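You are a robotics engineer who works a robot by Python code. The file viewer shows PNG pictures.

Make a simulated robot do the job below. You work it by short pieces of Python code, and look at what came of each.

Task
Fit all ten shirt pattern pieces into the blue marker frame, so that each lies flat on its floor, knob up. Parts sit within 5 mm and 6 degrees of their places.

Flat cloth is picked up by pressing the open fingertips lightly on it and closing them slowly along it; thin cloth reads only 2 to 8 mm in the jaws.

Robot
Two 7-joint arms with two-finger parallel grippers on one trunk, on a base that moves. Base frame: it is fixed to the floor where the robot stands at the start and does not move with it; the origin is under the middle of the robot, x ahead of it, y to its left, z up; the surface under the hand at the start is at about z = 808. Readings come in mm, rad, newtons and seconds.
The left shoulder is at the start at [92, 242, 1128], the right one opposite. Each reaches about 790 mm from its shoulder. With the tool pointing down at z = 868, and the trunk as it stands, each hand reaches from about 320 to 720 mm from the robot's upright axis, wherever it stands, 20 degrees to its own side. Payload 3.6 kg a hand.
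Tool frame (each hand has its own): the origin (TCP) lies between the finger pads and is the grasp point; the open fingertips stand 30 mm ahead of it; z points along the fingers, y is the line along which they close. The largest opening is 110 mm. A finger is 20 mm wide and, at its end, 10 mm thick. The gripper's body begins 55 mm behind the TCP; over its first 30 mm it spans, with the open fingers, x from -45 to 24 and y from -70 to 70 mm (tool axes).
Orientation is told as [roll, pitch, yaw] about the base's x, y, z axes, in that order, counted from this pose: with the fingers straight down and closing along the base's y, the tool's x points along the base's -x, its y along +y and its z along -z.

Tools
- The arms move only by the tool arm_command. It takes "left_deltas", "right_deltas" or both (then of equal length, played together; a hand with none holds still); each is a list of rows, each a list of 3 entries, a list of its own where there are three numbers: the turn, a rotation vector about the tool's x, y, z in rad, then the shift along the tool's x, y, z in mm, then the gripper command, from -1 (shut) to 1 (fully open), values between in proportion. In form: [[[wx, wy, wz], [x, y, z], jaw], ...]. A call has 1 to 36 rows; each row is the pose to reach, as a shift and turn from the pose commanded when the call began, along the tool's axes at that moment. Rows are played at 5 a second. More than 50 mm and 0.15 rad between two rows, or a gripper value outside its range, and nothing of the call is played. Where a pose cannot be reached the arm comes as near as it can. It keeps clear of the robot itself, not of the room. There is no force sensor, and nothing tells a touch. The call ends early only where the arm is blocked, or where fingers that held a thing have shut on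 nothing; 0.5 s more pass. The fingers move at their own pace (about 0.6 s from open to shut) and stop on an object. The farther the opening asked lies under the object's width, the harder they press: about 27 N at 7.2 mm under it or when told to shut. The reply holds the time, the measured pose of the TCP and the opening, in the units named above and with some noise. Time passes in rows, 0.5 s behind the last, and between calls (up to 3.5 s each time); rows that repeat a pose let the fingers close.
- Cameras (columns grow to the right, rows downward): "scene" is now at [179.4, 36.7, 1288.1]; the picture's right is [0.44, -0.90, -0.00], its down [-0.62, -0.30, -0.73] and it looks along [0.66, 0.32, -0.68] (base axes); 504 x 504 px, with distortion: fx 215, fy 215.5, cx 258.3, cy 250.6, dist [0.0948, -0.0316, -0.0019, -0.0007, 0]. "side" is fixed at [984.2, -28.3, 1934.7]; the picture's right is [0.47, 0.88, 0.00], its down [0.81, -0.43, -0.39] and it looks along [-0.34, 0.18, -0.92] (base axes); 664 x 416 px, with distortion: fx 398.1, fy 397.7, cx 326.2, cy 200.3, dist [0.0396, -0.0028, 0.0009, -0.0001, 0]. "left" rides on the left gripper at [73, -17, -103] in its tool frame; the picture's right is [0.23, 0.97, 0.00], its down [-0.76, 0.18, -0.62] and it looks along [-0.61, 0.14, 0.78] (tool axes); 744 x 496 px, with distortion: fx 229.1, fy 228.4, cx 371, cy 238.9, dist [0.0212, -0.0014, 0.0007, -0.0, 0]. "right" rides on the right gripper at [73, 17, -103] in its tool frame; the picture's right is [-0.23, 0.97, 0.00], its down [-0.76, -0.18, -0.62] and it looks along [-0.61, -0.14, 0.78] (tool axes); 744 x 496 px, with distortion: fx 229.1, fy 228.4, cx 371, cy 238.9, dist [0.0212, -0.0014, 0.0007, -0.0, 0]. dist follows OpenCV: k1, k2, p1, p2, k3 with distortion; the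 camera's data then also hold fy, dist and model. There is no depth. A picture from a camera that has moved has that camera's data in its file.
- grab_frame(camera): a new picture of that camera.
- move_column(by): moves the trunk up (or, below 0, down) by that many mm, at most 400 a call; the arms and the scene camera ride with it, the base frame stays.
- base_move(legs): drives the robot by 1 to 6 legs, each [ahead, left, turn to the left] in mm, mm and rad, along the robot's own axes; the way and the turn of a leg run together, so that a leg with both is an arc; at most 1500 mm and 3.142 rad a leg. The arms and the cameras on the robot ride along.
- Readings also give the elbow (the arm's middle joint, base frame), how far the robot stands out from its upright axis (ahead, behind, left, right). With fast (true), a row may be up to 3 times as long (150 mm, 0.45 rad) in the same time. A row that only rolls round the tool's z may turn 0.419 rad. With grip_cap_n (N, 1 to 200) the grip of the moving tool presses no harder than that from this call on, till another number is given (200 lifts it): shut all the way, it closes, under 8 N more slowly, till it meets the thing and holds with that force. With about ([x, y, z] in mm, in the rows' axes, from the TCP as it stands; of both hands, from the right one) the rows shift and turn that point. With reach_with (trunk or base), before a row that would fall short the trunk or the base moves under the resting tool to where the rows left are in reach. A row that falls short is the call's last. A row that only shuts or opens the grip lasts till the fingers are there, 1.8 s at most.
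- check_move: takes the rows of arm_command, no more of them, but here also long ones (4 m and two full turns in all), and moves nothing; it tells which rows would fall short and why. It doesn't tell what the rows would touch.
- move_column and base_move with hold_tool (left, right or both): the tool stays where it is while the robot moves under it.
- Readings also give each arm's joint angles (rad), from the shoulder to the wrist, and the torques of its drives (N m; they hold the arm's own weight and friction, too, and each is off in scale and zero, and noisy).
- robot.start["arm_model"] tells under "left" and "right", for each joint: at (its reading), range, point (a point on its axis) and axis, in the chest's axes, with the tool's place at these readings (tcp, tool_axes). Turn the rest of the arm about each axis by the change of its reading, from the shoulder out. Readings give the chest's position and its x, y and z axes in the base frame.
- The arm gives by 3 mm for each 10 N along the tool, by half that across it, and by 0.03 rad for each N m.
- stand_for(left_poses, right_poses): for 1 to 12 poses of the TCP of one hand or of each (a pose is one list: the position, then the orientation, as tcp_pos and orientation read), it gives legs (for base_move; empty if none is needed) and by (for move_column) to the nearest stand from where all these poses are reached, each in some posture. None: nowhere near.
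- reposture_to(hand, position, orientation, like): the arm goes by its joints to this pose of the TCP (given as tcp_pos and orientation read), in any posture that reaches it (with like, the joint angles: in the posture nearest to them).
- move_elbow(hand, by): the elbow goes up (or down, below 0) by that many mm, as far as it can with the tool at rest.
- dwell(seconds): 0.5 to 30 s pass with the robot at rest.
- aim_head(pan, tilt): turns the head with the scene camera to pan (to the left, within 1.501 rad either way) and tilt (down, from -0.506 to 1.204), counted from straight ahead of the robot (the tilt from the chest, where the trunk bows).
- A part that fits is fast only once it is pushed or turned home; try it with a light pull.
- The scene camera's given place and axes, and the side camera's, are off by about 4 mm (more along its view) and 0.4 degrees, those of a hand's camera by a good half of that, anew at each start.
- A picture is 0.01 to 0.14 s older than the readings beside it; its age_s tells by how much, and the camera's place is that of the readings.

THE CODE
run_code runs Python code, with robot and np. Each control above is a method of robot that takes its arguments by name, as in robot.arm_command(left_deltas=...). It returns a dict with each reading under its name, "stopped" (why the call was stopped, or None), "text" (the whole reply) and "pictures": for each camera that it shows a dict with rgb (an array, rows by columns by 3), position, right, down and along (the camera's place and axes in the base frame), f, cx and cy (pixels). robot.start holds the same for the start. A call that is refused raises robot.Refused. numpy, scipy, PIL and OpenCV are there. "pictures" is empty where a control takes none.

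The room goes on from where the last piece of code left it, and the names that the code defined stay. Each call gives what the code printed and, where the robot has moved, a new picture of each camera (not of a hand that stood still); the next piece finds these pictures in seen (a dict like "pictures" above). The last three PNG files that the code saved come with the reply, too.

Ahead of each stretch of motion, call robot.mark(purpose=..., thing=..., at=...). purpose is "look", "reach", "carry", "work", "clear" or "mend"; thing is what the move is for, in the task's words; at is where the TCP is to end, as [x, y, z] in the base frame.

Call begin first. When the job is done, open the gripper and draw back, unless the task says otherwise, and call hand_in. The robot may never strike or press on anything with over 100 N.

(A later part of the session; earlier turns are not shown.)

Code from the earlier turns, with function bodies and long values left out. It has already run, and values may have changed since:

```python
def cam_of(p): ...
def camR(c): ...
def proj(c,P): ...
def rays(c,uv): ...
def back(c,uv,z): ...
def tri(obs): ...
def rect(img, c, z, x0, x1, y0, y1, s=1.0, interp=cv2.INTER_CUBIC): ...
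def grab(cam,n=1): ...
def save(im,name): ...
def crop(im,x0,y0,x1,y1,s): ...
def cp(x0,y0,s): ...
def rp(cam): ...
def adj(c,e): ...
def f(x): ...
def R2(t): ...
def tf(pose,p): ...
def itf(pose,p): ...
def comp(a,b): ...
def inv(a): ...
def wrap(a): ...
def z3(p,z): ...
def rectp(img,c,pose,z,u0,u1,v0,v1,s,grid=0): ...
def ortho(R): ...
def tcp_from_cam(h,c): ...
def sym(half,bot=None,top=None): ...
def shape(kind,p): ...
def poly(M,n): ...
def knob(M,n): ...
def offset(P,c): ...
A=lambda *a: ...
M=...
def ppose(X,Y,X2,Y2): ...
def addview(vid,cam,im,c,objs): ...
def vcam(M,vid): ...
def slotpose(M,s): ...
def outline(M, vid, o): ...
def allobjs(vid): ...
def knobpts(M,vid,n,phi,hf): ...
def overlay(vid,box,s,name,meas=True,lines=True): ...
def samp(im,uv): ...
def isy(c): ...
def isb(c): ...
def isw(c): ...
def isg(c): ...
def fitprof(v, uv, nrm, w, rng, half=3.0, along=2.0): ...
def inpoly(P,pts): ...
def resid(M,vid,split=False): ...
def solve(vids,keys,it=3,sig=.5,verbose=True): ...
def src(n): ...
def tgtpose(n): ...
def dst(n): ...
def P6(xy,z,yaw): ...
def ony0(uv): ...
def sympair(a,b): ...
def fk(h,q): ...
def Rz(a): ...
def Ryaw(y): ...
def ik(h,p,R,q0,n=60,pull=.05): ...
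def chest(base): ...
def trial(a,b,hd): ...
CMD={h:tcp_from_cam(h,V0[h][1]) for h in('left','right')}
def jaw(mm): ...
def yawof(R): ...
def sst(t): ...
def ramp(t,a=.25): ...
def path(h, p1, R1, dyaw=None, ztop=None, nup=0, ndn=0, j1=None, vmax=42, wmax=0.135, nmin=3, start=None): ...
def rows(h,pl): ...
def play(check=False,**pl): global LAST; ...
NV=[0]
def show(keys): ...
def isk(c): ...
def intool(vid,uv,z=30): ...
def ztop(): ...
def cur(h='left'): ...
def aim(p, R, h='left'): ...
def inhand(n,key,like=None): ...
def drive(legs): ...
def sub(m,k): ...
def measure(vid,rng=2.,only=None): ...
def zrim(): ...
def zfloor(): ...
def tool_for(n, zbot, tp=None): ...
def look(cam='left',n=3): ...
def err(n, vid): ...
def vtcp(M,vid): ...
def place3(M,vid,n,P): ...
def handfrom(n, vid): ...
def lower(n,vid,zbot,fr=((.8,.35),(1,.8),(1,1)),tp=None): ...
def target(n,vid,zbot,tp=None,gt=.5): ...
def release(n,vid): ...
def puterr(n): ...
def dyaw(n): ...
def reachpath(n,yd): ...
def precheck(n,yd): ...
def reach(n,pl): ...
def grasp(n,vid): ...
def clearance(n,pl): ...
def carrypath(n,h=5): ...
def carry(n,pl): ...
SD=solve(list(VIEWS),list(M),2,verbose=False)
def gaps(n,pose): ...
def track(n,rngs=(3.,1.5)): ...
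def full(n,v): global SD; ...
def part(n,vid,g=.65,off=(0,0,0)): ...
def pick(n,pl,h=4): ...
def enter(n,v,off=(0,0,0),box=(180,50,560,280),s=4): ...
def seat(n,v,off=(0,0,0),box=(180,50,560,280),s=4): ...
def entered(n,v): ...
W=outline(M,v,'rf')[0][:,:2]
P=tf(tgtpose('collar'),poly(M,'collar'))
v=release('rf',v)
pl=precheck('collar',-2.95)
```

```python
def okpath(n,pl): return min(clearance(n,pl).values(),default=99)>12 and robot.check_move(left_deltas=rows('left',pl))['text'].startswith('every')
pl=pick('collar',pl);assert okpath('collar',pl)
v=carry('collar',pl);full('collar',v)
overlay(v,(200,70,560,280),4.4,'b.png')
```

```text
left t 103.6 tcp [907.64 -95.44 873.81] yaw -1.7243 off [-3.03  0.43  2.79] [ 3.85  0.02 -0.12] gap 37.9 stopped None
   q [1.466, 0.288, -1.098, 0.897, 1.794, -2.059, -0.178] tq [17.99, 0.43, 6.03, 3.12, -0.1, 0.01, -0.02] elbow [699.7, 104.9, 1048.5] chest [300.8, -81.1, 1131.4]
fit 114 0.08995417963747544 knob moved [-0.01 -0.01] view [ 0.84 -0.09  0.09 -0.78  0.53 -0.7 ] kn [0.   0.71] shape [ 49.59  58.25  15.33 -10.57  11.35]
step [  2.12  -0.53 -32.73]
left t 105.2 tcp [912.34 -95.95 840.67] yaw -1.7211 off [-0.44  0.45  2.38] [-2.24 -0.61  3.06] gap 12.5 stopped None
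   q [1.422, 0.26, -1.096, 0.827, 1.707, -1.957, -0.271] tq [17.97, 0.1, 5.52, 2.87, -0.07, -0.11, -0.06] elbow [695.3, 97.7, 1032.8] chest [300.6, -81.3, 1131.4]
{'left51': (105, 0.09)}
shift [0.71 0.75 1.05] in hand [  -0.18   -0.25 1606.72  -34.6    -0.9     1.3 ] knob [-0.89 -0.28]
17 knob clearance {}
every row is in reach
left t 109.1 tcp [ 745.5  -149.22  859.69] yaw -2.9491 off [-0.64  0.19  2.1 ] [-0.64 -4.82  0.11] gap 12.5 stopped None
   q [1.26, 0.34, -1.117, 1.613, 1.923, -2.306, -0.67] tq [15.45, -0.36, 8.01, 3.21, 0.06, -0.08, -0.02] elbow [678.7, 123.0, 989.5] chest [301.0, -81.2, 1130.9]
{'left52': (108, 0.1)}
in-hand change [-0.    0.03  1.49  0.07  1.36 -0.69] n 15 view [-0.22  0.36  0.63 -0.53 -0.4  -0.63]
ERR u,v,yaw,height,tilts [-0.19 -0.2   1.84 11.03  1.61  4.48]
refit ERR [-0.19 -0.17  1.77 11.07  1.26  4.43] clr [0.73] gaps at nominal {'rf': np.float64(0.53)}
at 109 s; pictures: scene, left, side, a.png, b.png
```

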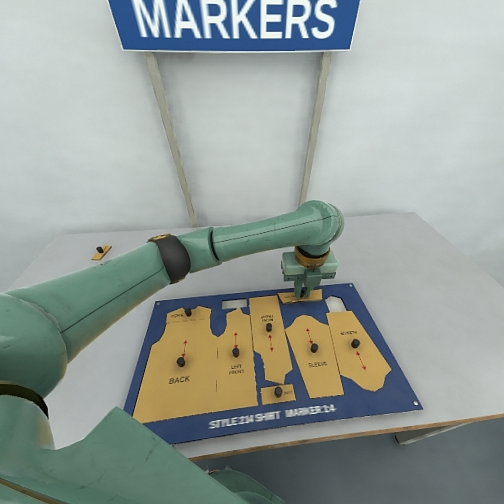

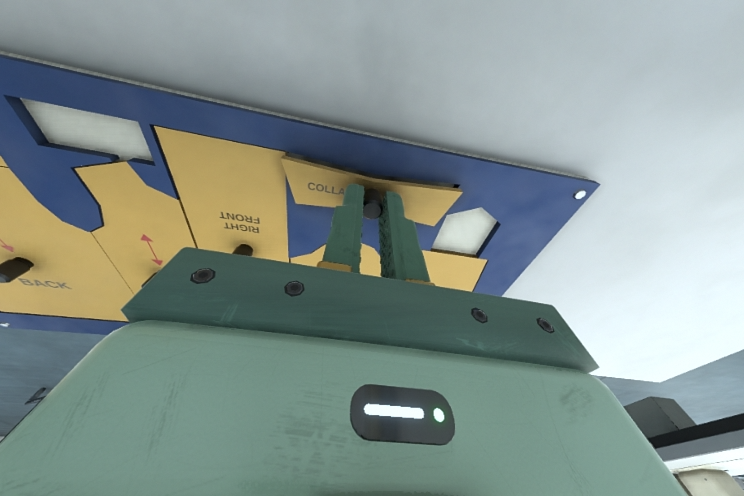

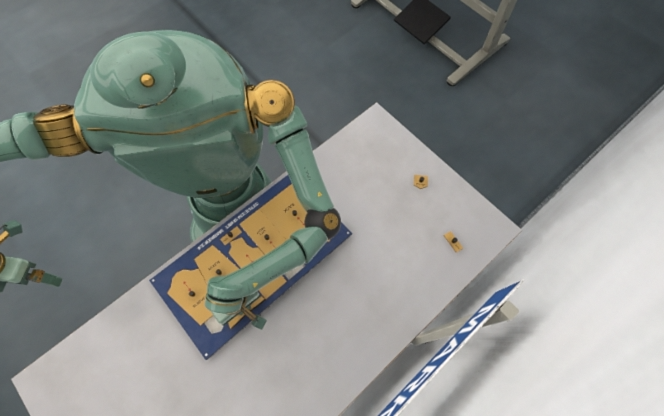

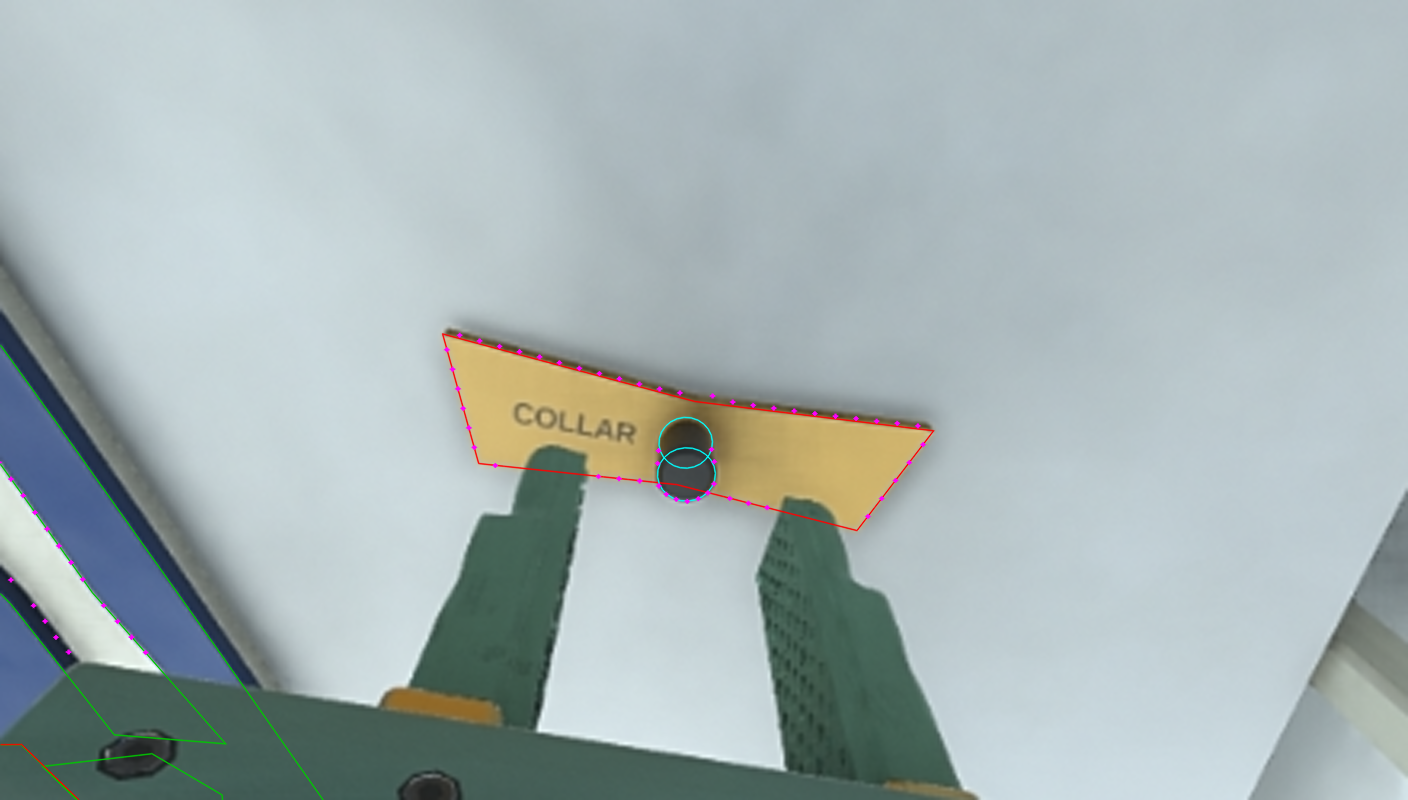

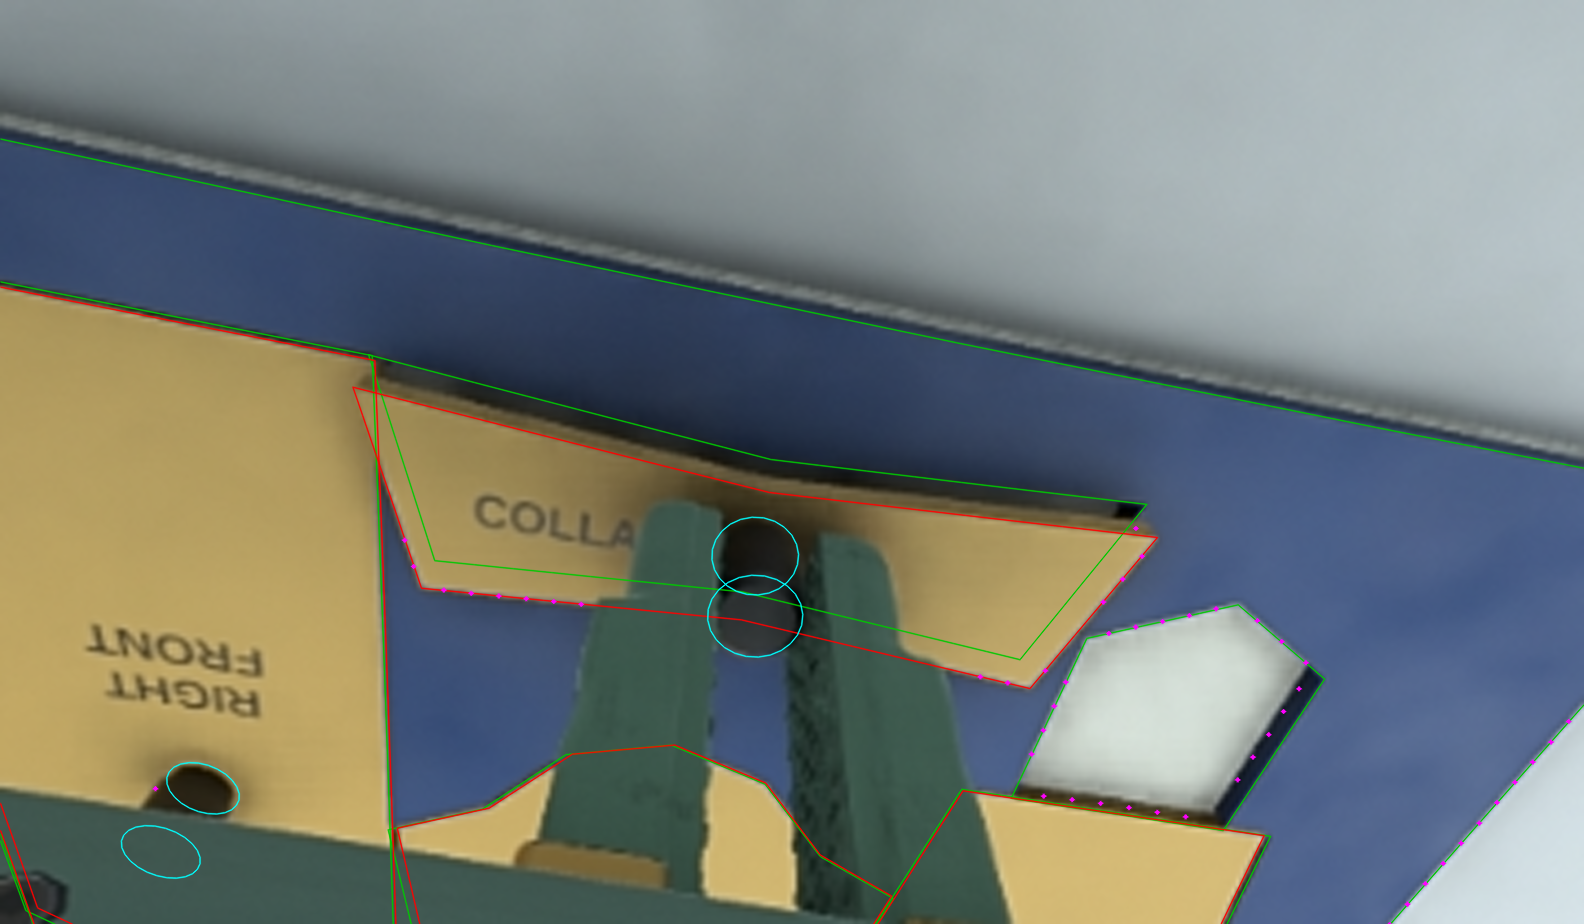

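```python
bx=dict(box=(240,100,520,270),s=5.5)
v=enter('collar',v,off=(.15,0,0),**bx)
if entered('collar',v): v=seat('collar',v,off=(.15,0,0),**bx)
```

```text
step [ 0.23 -0.19 -7.76] [ 0.11  2.3  -1.41]
left t 109.9 tcp [ 745.62 -150.35  850.76] yaw -2.9489 off [-0.74 -0.74  0.93] [ 0.07 -7.25  1.75] gap 12.5 stopped None
   q [1.241, 0.333, -1.114, 1.602, 1.892, -2.292, -0.691] tq [14.87, -0.82, 8.23, 3.51, -0.1, -0.01, -0.05] elbow [677.9, 126.3, 982.1] chest [301.0, -81.3, 1130.9]
{'left53': (129, 0.08)}
in-hand change [ 0.02  0.1   0.5   0.02  0.69 -1.77] n 41 view [-0.42  0.7   0.17 -1.11 -0.89 -0.48]
ERR u,v,yaw,height,tilts [ 0.66 -0.47  0.66  2.7  -0.04  3.12]
highest underside corner 2.75
step [ 0.22  0.32 -3.4 ] [-0.37  1.52 -0.53]
left t 110.5 tcp [ 746.74 -149.37  849.51] yaw -2.9480 off [ 0.15 -0.08  3.07] [-2.14  1.02  3.13] gap 12.5 stopped None
   q [1.234, 0.335, -1.108, 1.595, 1.89, -2.286, -0.703] tq [14.76, -0.38, 7.91, 3.4, 0.04, -0.06, -0.04] elbow [675.8, 128.2, 981.9] chest [301.0, -81.2, 1130.9]
{'left54': (120, 0.12)}
in-hand change [ 0.22  0.1   0.27 -0.07  0.73 19.64] n 34 view [-0.49  0.22  1.35 -0.7  -1.23 -0.14]
ERR u,v,yaw,height,tilts [-0.08 -0.03  0.8   0.11  0.95 14.79]
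at 110 s; pictures: scene, left, side, a.png
```

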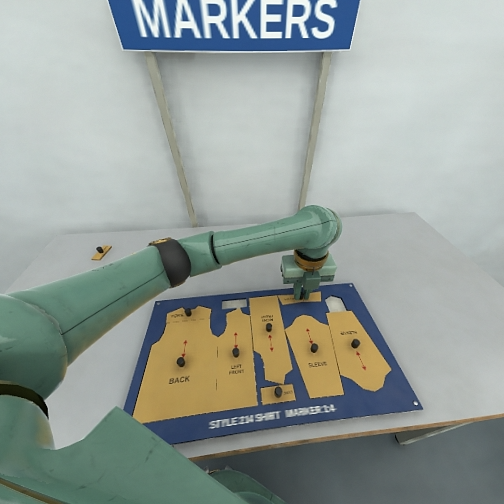

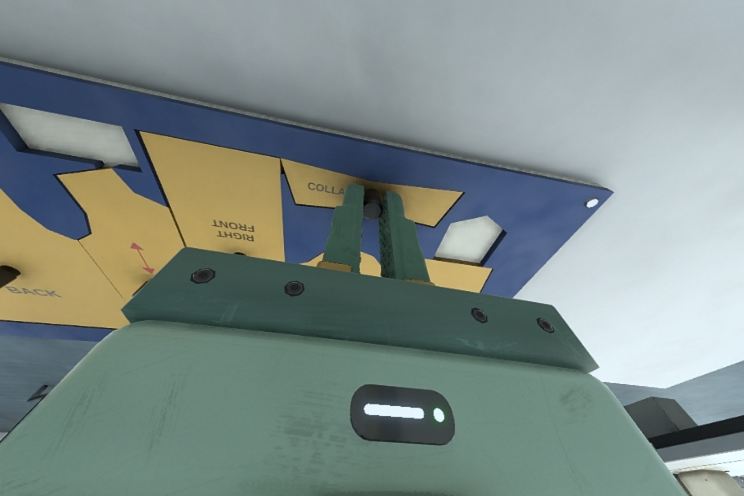

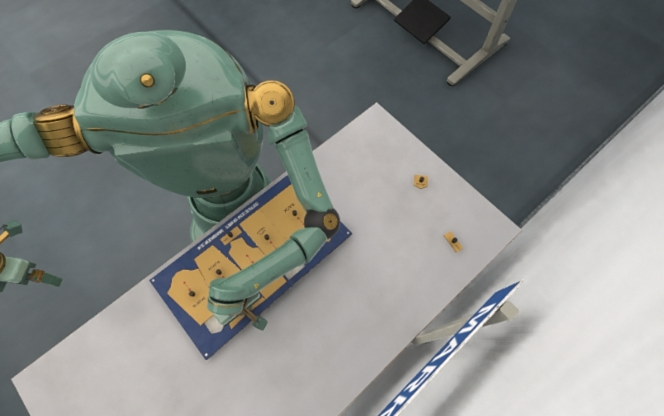

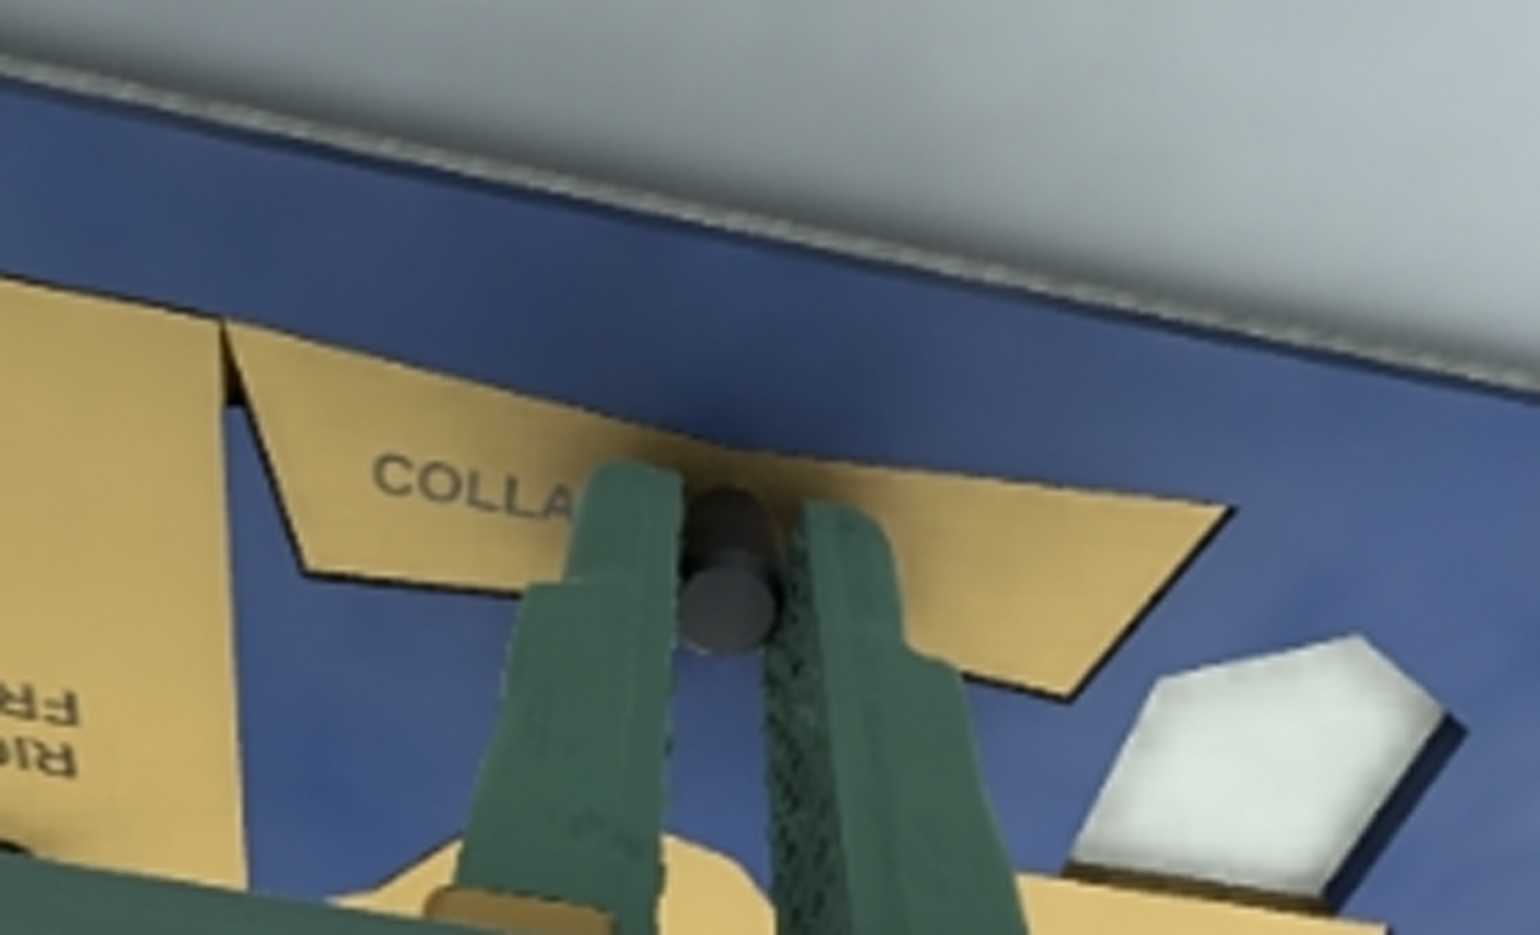

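```python
v=release('collar',v);overlay(v,(240,90,520,260),5.5,'a.png',lines=False,meas=False)
print(dyaw('cf1'));pl=precheck('cf1',-.15)
```

```text
left t 111.9 tcp [ 745.39 -149.6   886.59] yaw -2.9477 off [-1.2  -0.31  2.16] [-0.27  1.6   3.41] gap 37.5 stopped None
   q [1.339, 0.349, -1.143, 1.621, 2.025, -2.327, -0.625] tq [15.37, -1.04, 8.32, 2.31, 0.07, -0.07, -0.1] elbow [689.9, 126.9, 1012.1] chest [301.0, -81.3, 1130.9]
{'left55': (110, 0.11)}
PUT collar [-0.11 -0.19  0.81]
1.7682693093738857
cf1 20 22 src yaw -1.9182693093738856
every row is in reach
at 112 s; pictures: scene, left, side, a.png
```

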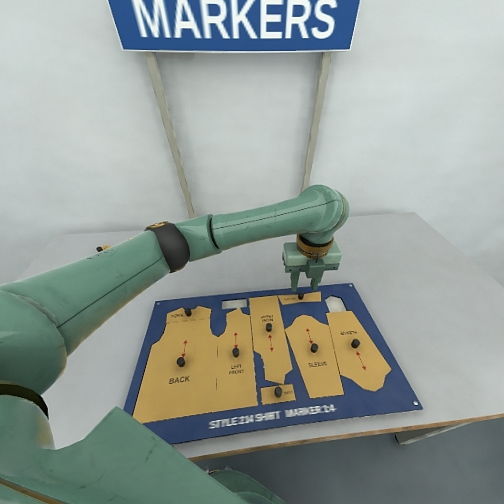

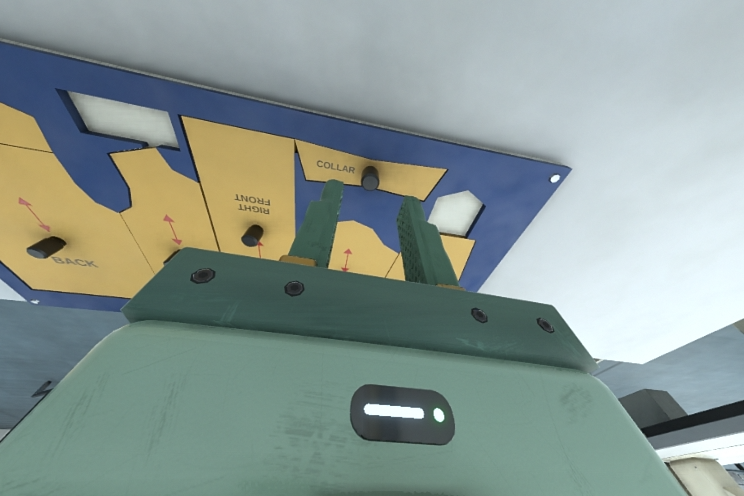

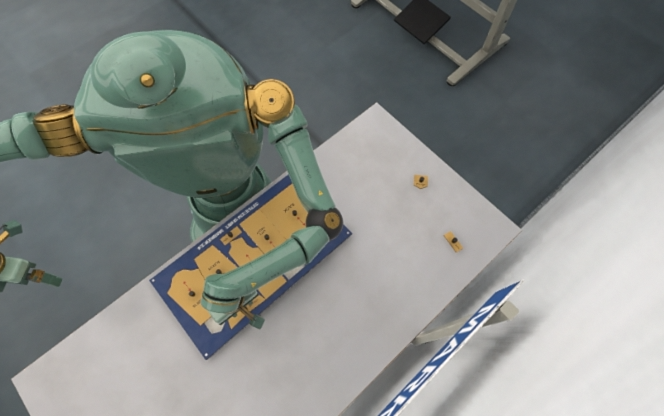

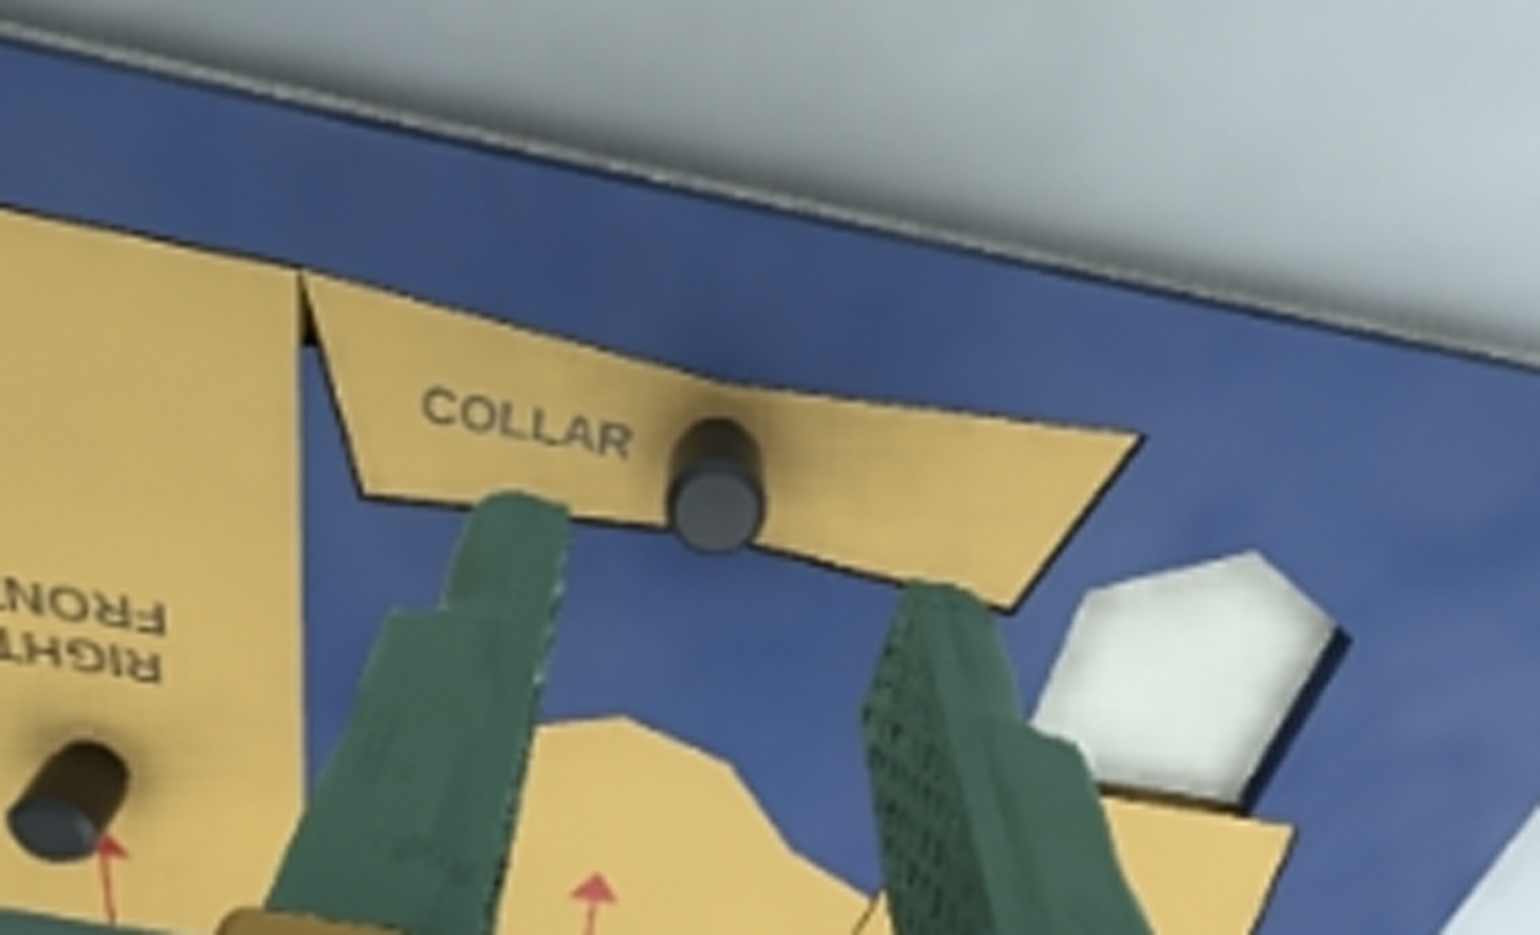

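```python
pl=pick('cf1',pl);assert okpath('cf1',pl)
v=carry('cf1',pl);full('cf1',v)
overlay(v,(220,80,520,270),5,'b.png')
```

```text
left t 116.4 tcp [852.69 466.53 873.28] yaw -1.9204 off [-2.25 -0.23  2.27] [-1.61 -5.12 -2.15] gap 37.5 stopped None
   q [0.946, 1.328, -0.654, 0.929, 1.962, -1.869, -1.471] tq [7.91, 11.34, 6.71, 1.13, -0.08, -0.03, -0.03] elbow [573.4, 396.1, 1076.4] chest [300.9, -81.0, 1131.1]
fit 68 0.10937008940292191 knob moved [-0.01 -0.02] view [ 0.59 -0.78  0.01  0.98  1.09 -0.45] kn [0. 0.] shape [30.45 12.44]
step [  1.29  -0.38 -31.71]
left t 118.3 tcp [856.16 466.37 841.05] yaw -1.9202 off [-0.07 -0.    1.74] [ 1.75 -2.62 -1.89] gap 12.4 stopped None
   q [0.906, 1.283, -0.658, 0.878, 1.915, -1.784, -1.531] tq [8.21, 11.83, 6.84, 1.12, 0.0, -0.05, -0.07] elbow [577.7, 389.4, 1061.4] chest [300.9, -81.0, 1131.1]
{'left57': (49, 0.14)}
shift [0.94 0.05 1.12] in hand [   -0.71    -0.23 -1190.02   -34.79    -1.6     -2.44] knob [-0.71 -0.24]
22 knob clearance {}
every row is in reach
left t 123.2 tcp [708.86  17.77 859.77] yaw -0.1507 off [-2.36 -0.3   2.01] [ 2.16 -6.14  1.73] gap 12.3 stopped None
   q [1.18, 0.913, -1.134, 2.129, 1.965, -2.115, 2.026] tq [11.6, 3.0, 8.29, 2.28, 0.08, -0.07, -0.07] elbow [646.6, 299.4, 1021.8] chest [300.9, -81.1, 1131.1]
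{'left58': (163, 0.11)}
in-hand change [ 0.04  0.06 -0.67  0.12 -0.23 -0.55] n 9 view [ 0.19  0.54  0.62 -0.81  0.13  0.1 ]
ERR u,v,yaw,height,tilts [-0.07 -0.11  1.04 11.15  2.05  9.39]
refit ERR [-0.11 -0.11  0.76 11.16  1.95  9.41] clr [0.74] gaps at nominal {'lf': np.float64(1.78)}
at 123 s; pictures: scene, left, side, a.png, b.png
```

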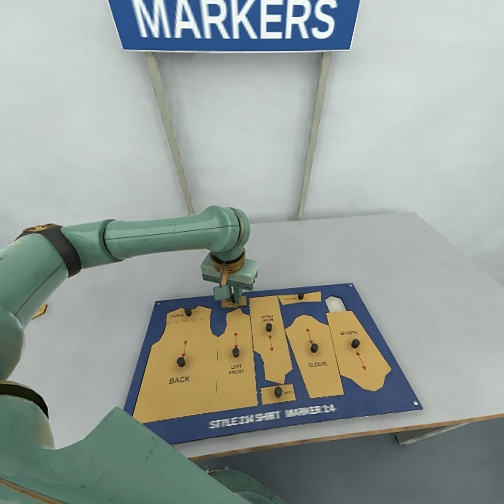

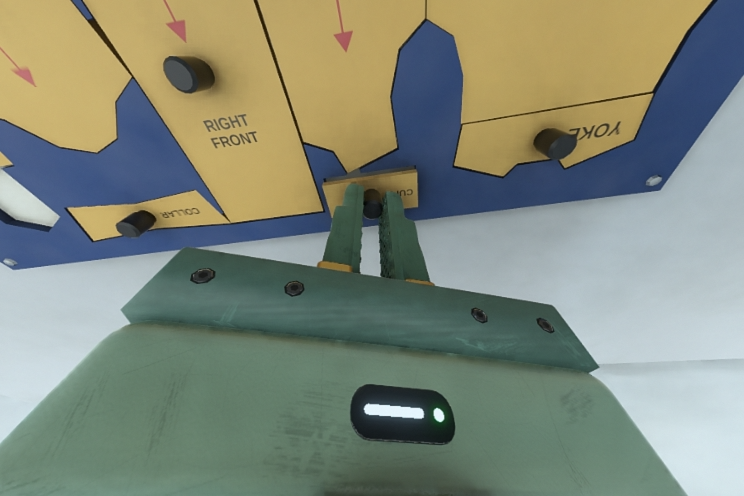

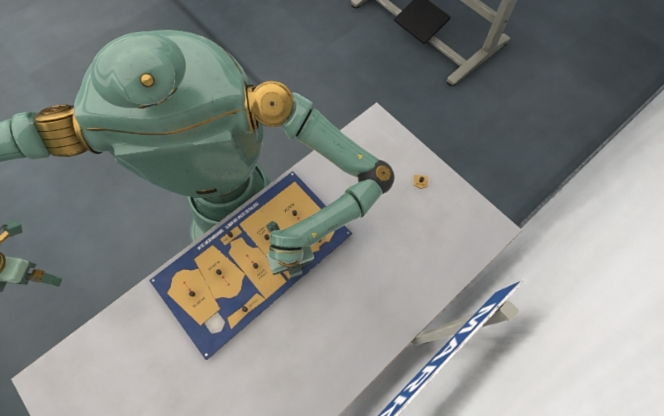

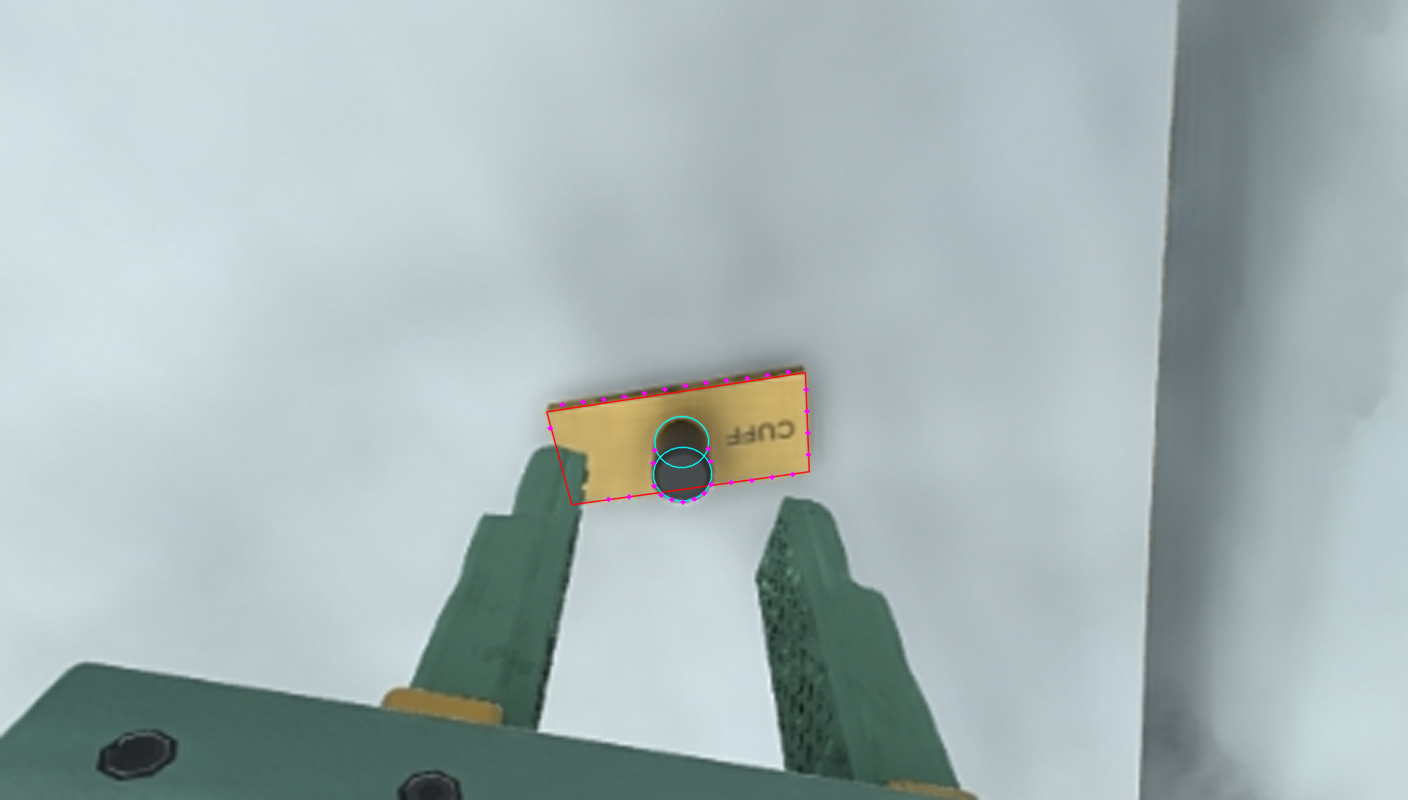

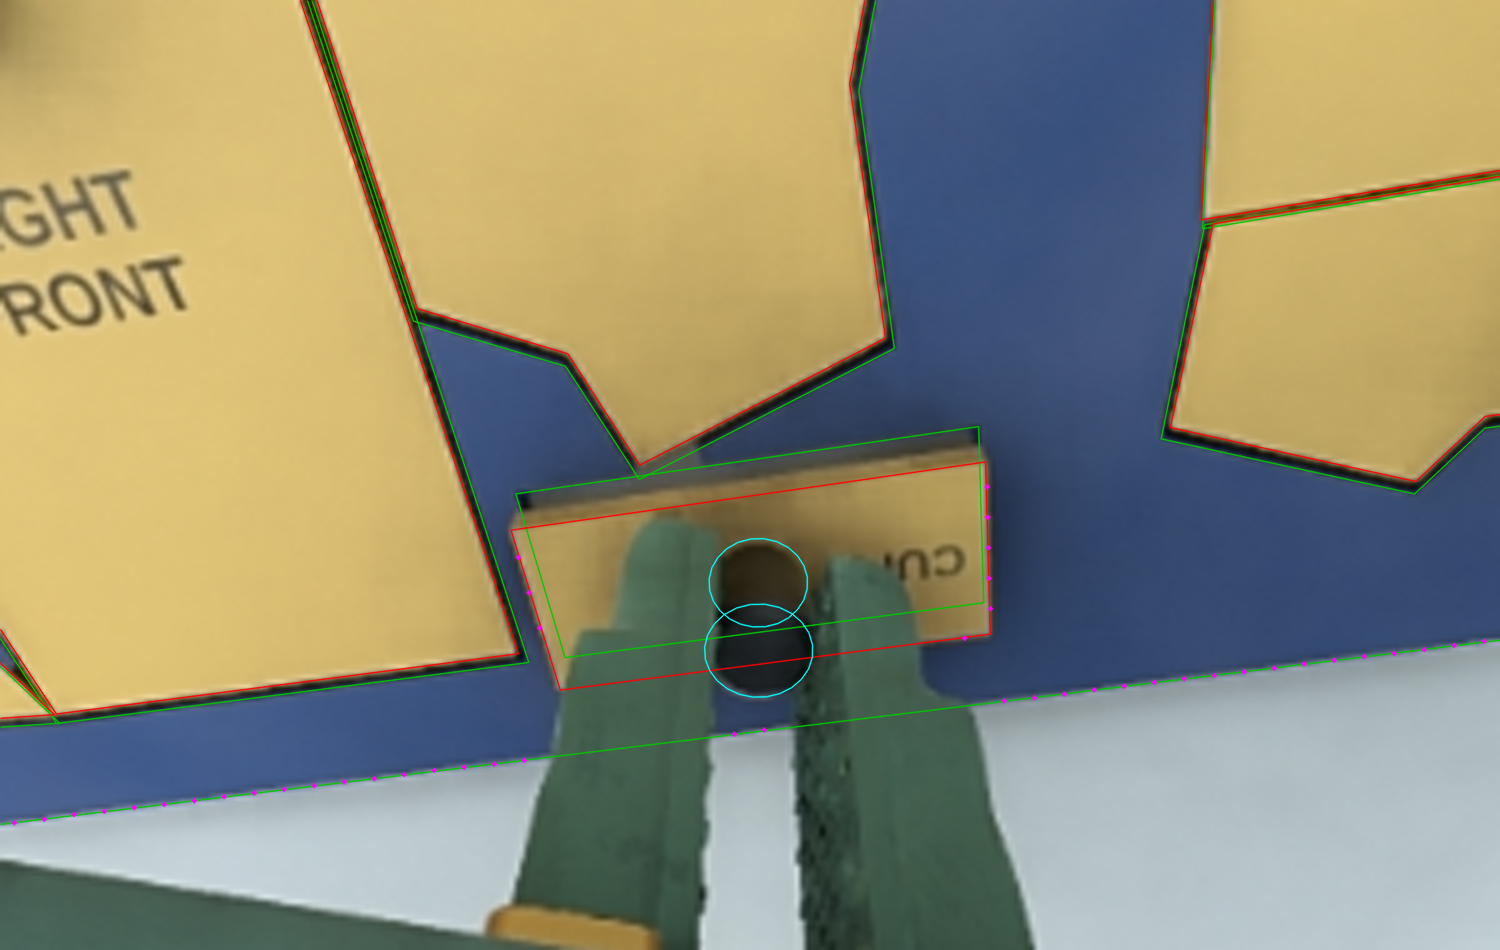

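```python
bx=dict(box=(260,110,490,250),s=6)
v=enter('cf1',v,**bx)
if entered('cf1',v): v=seat('cf1',v,**bx)
```

```text
step [ 0.23 -0.05 -7.85] [-0.12  4.8  -0.61]
left t 124.1 tcp [709.66  17.88 851.87] yaw -0.1510 off [-1.79 -0.14  1.96] [ 2.63 -0.23  2.06] gap 12.3 stopped None
   q [1.157, 0.909, -1.133, 2.112, 1.943, -2.098, 2.002] tq [11.05, 2.38, 8.05, 2.33, 0.0, -0.06, -0.04] elbow [646.6, 299.2, 1018.0] chest [300.9, -81.2, 1131.1]
{'left59': (165, 0.11)}
in-hand change [ 0.1   0.05 -1.34  0.1   0.55  1.  ] n 21 view [ 0.38  0.15  0.76 -0.85 -0.97 -0.92]
ERR u,v,yaw,height,tilts [-0.09  0.14  0.06  2.87 -0.53 -2.29]
highest underside corner 2.92
step [-0.1  -0.06 -3.57] [ 0.   -1.18 -0.05]
left t 124.8 tcp [710.06  17.27 849.65] yaw -0.1503 off [-1.29 -0.69  3.3 ] [ 1.04 -0.14  2.8 ] gap 12.3 stopped None
   q [1.15, 0.906, -1.134, 2.11, 1.932, -2.094, 2.0] tq [11.22, 2.31, 7.61, 1.88, 0.19, -0.09, -0.03] elbow [645.5, 294.5, 1013.5] chest [300.8, -81.1, 1131.1]
{'left60': (154, 0.1)}
in-hand change [0.45 0.2  0.22 0.15 0.03 6.2 ] n 15 view [ 0.36 -0.87  0.79  0.16 -0.17  0.55]
ERR u,v,yaw,height,tilts [ 0.38 -0.08  1.65 -0.04 -1.86 -7.38]
at 125 s; pictures: scene, left, side, a.png
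```

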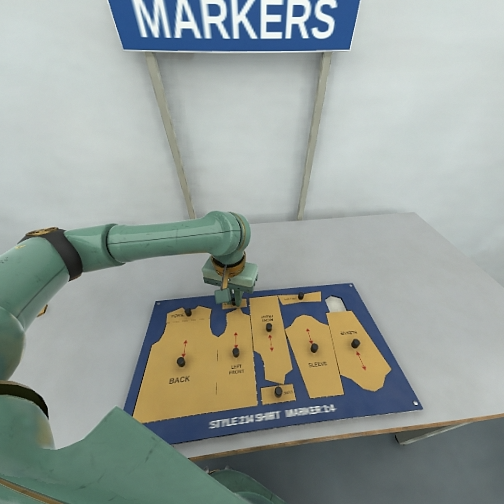

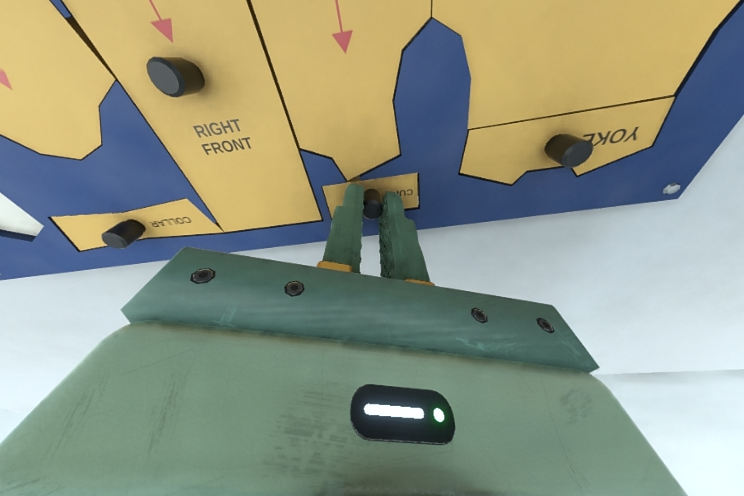

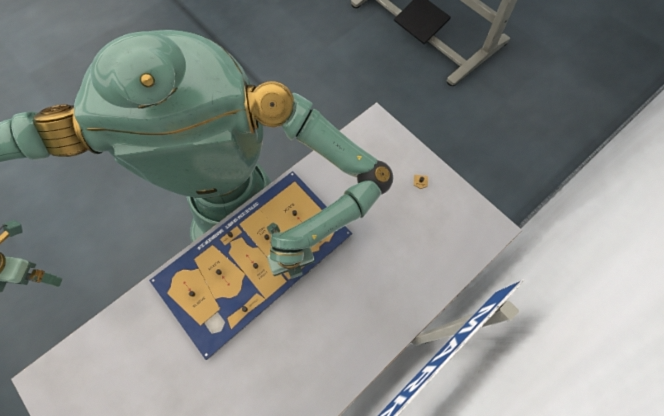

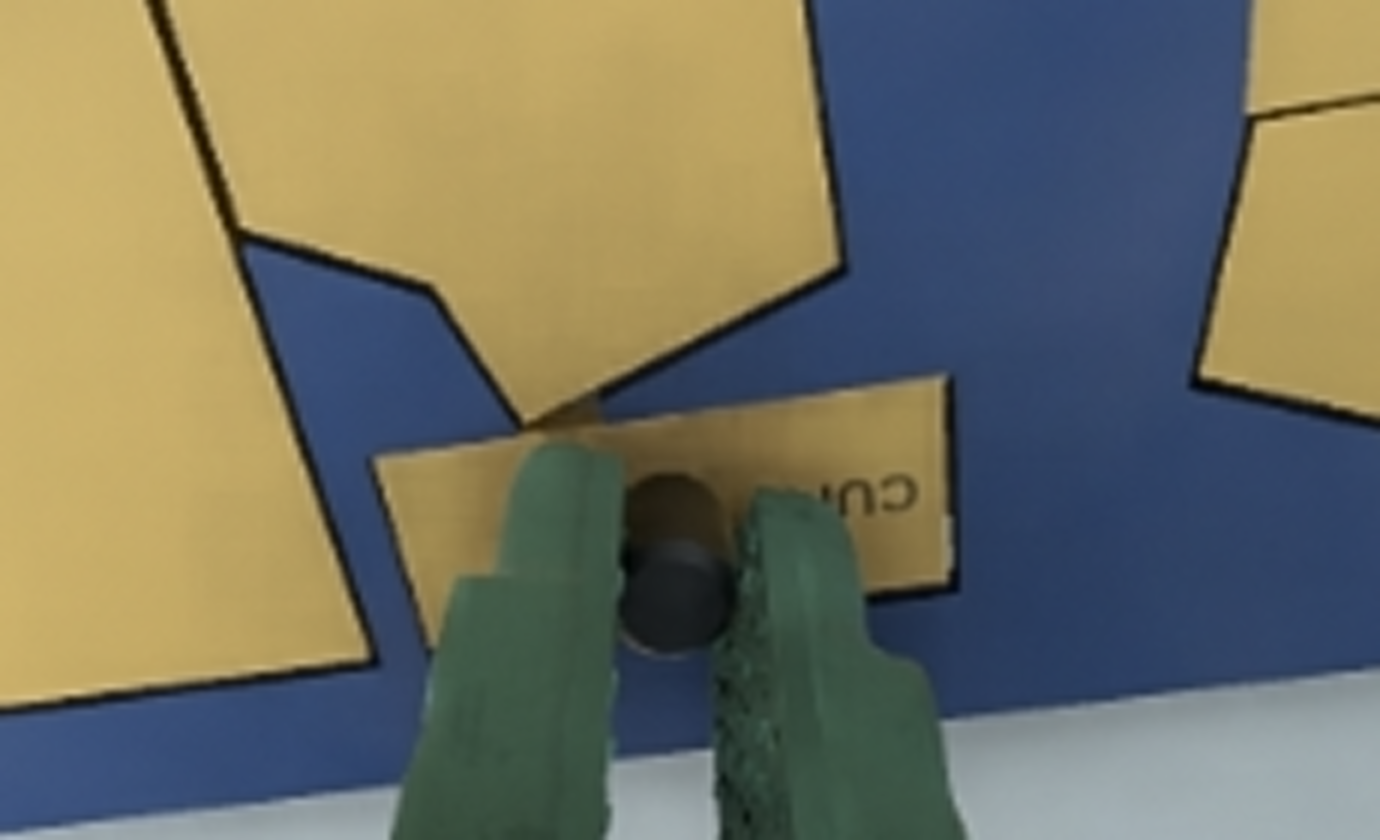

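```python
v=release('cf1',v)
print(dyaw('pocket'),gaps('pocket',tgtpose('pocket')));pl=precheck('pocket',.1)
```

```text
left t 126.2 tcp [709.39  18.82 886.35] yaw -0.1483 off [-1.96  0.86  2.  ] [ 1.01 -1.5   4.81] gap 38.0 stopped None
   q [1.271, 0.925, -1.154, 2.14, 2.072, -2.15, 2.066] tq [11.47, 2.27, 8.13, 1.29, 0.16, -0.09, -0.09] elbow [653.7, 297.1, 1039.1] chest [300.8, -81.2, 1131.1]
{'left61': (186, 0.11)}
PUT cf1 [ 0.26 -0.17  1.65]
0.8559841554052641 {'sl1': np.float64(1.36)}
pocket 16 28 src yaw -0.7559841554052641
every row is in reach
at 126 s; pictures: scene, left, side
```

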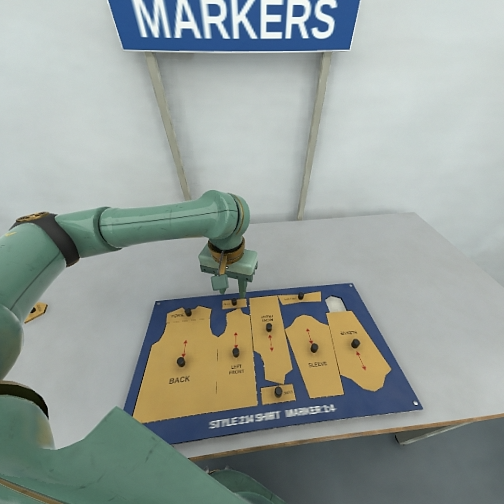

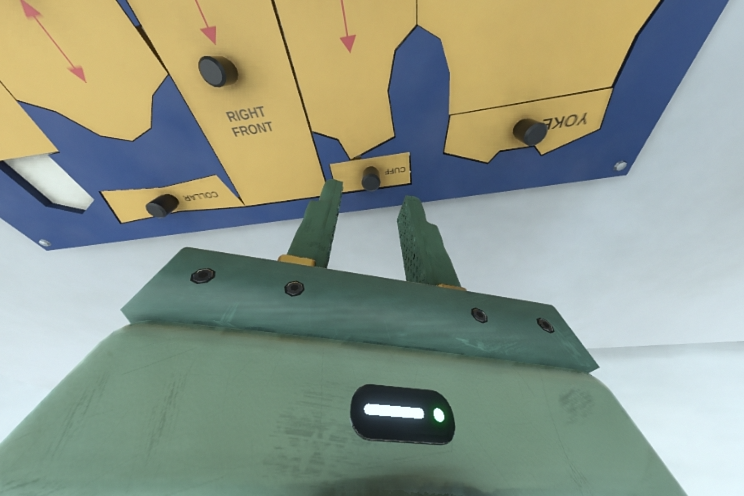

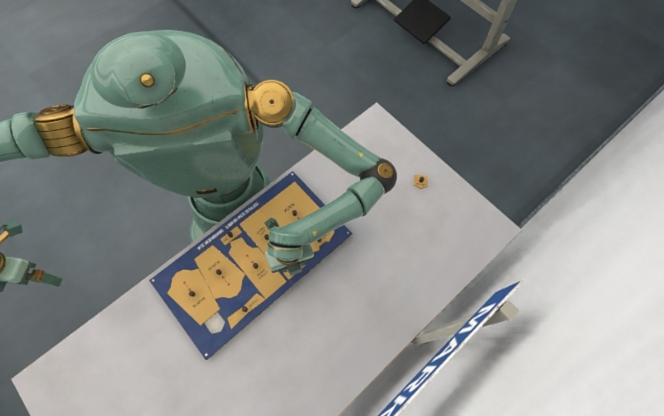

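```python
pl=pick('pocket',pl);assert okpath('pocket',pl)
vg=f'left{NV[0]}';overlay(vg,(290,130,460,250),7,'c.png')
v=carry('pocket',pl);full('pocket',v)
overlay(v,(220,80,520,270),5,'b.png')
```

```text
left t 129.8 tcp [642.49 492.1  873.25] yaw -0.7528 off [-2.43 -0.38  2.22] [ 0.08 -0.89  3.14] gap 38.0 stopped None
   q [1.175, 2.087, -1.536, 1.733, 2.142, -1.23, -0.485] tq [-0.36, 8.31, 7.85, -1.54, -0.08, 0.0, -0.05] elbow [392.3, 446.1, 1202.4] chest [301.1, -79.9, 1132.3]
fit 44 0.10469375212449404 knob moved [-0.   -0.02] view [ 0.76 -0.34  0.21  0.78  1.61  0.26] kn [0.   0.27] shape [21.43 21.45 15.64 26.38]
step [  2.11  -0.63 -31.79]
left t 131.5 tcp [645.52 491.3  840.43] yaw -0.7598 off [-1.51 -0.55  1.19] [ 1.52  0.16 -3.78] gap 12.4 stopped None
   q [1.175, 2.03, -1.614, 1.705, 2.091, -1.134, -0.511] tq [-0.24, 7.77, 7.56, -1.88, 0.02, -0.07, -0.05] elbow [409.0, 447.5, 1192.7] chest [301.3, -79.9, 1132.3]
{'left63': (25, 0.15)}
shift [-0.15 -0.55  2.78] in hand [   -1.16    -0.27 -1435.96   -34.47    -0.96    -1.03] knob [-0.89 -0.23]
28 knob clearance {'yoke': np.float64(23.2), 'cf1': np.float64(23.2), 'collar': np.float64(23.2)}
every row is in reach
left t 137.6 tcp [ 741.27 -234.6   858.02] yaw 0.0937 off [-0.41 -0.14  0.57] [0.38 1.2  0.05] gap 12.4 stopped None
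   q [1.374, 0.093, -1.223, 1.299, 1.85, -2.155, 2.276] tq [16.03, -2.33, 8.05, 2.82, -0.05, 0.02, -0.09] elbow [675.1, 45.0, 1014.7] chest [301.5, -80.3, 1132.1]
{'left64': (127, 0.11)}
in-hand change [-0.08  0.04  1.14 -0.   -0.44 -2.89] n 13 view [ 0.63  0.09 -0.41  0.64  0.93  0.08]
ERR u,v,yaw,height,tilts [-0.51  0.12  1.7  10.02  0.55  1.91]
refit ERR [-0.49  0.16  1.78 10.02  0.68  1.87] clr [0.74] gaps at nominal {'sl1': np.float64(1.35)}
at 138 s; pictures: scene, left, side, a.png, c.png, b.png
```

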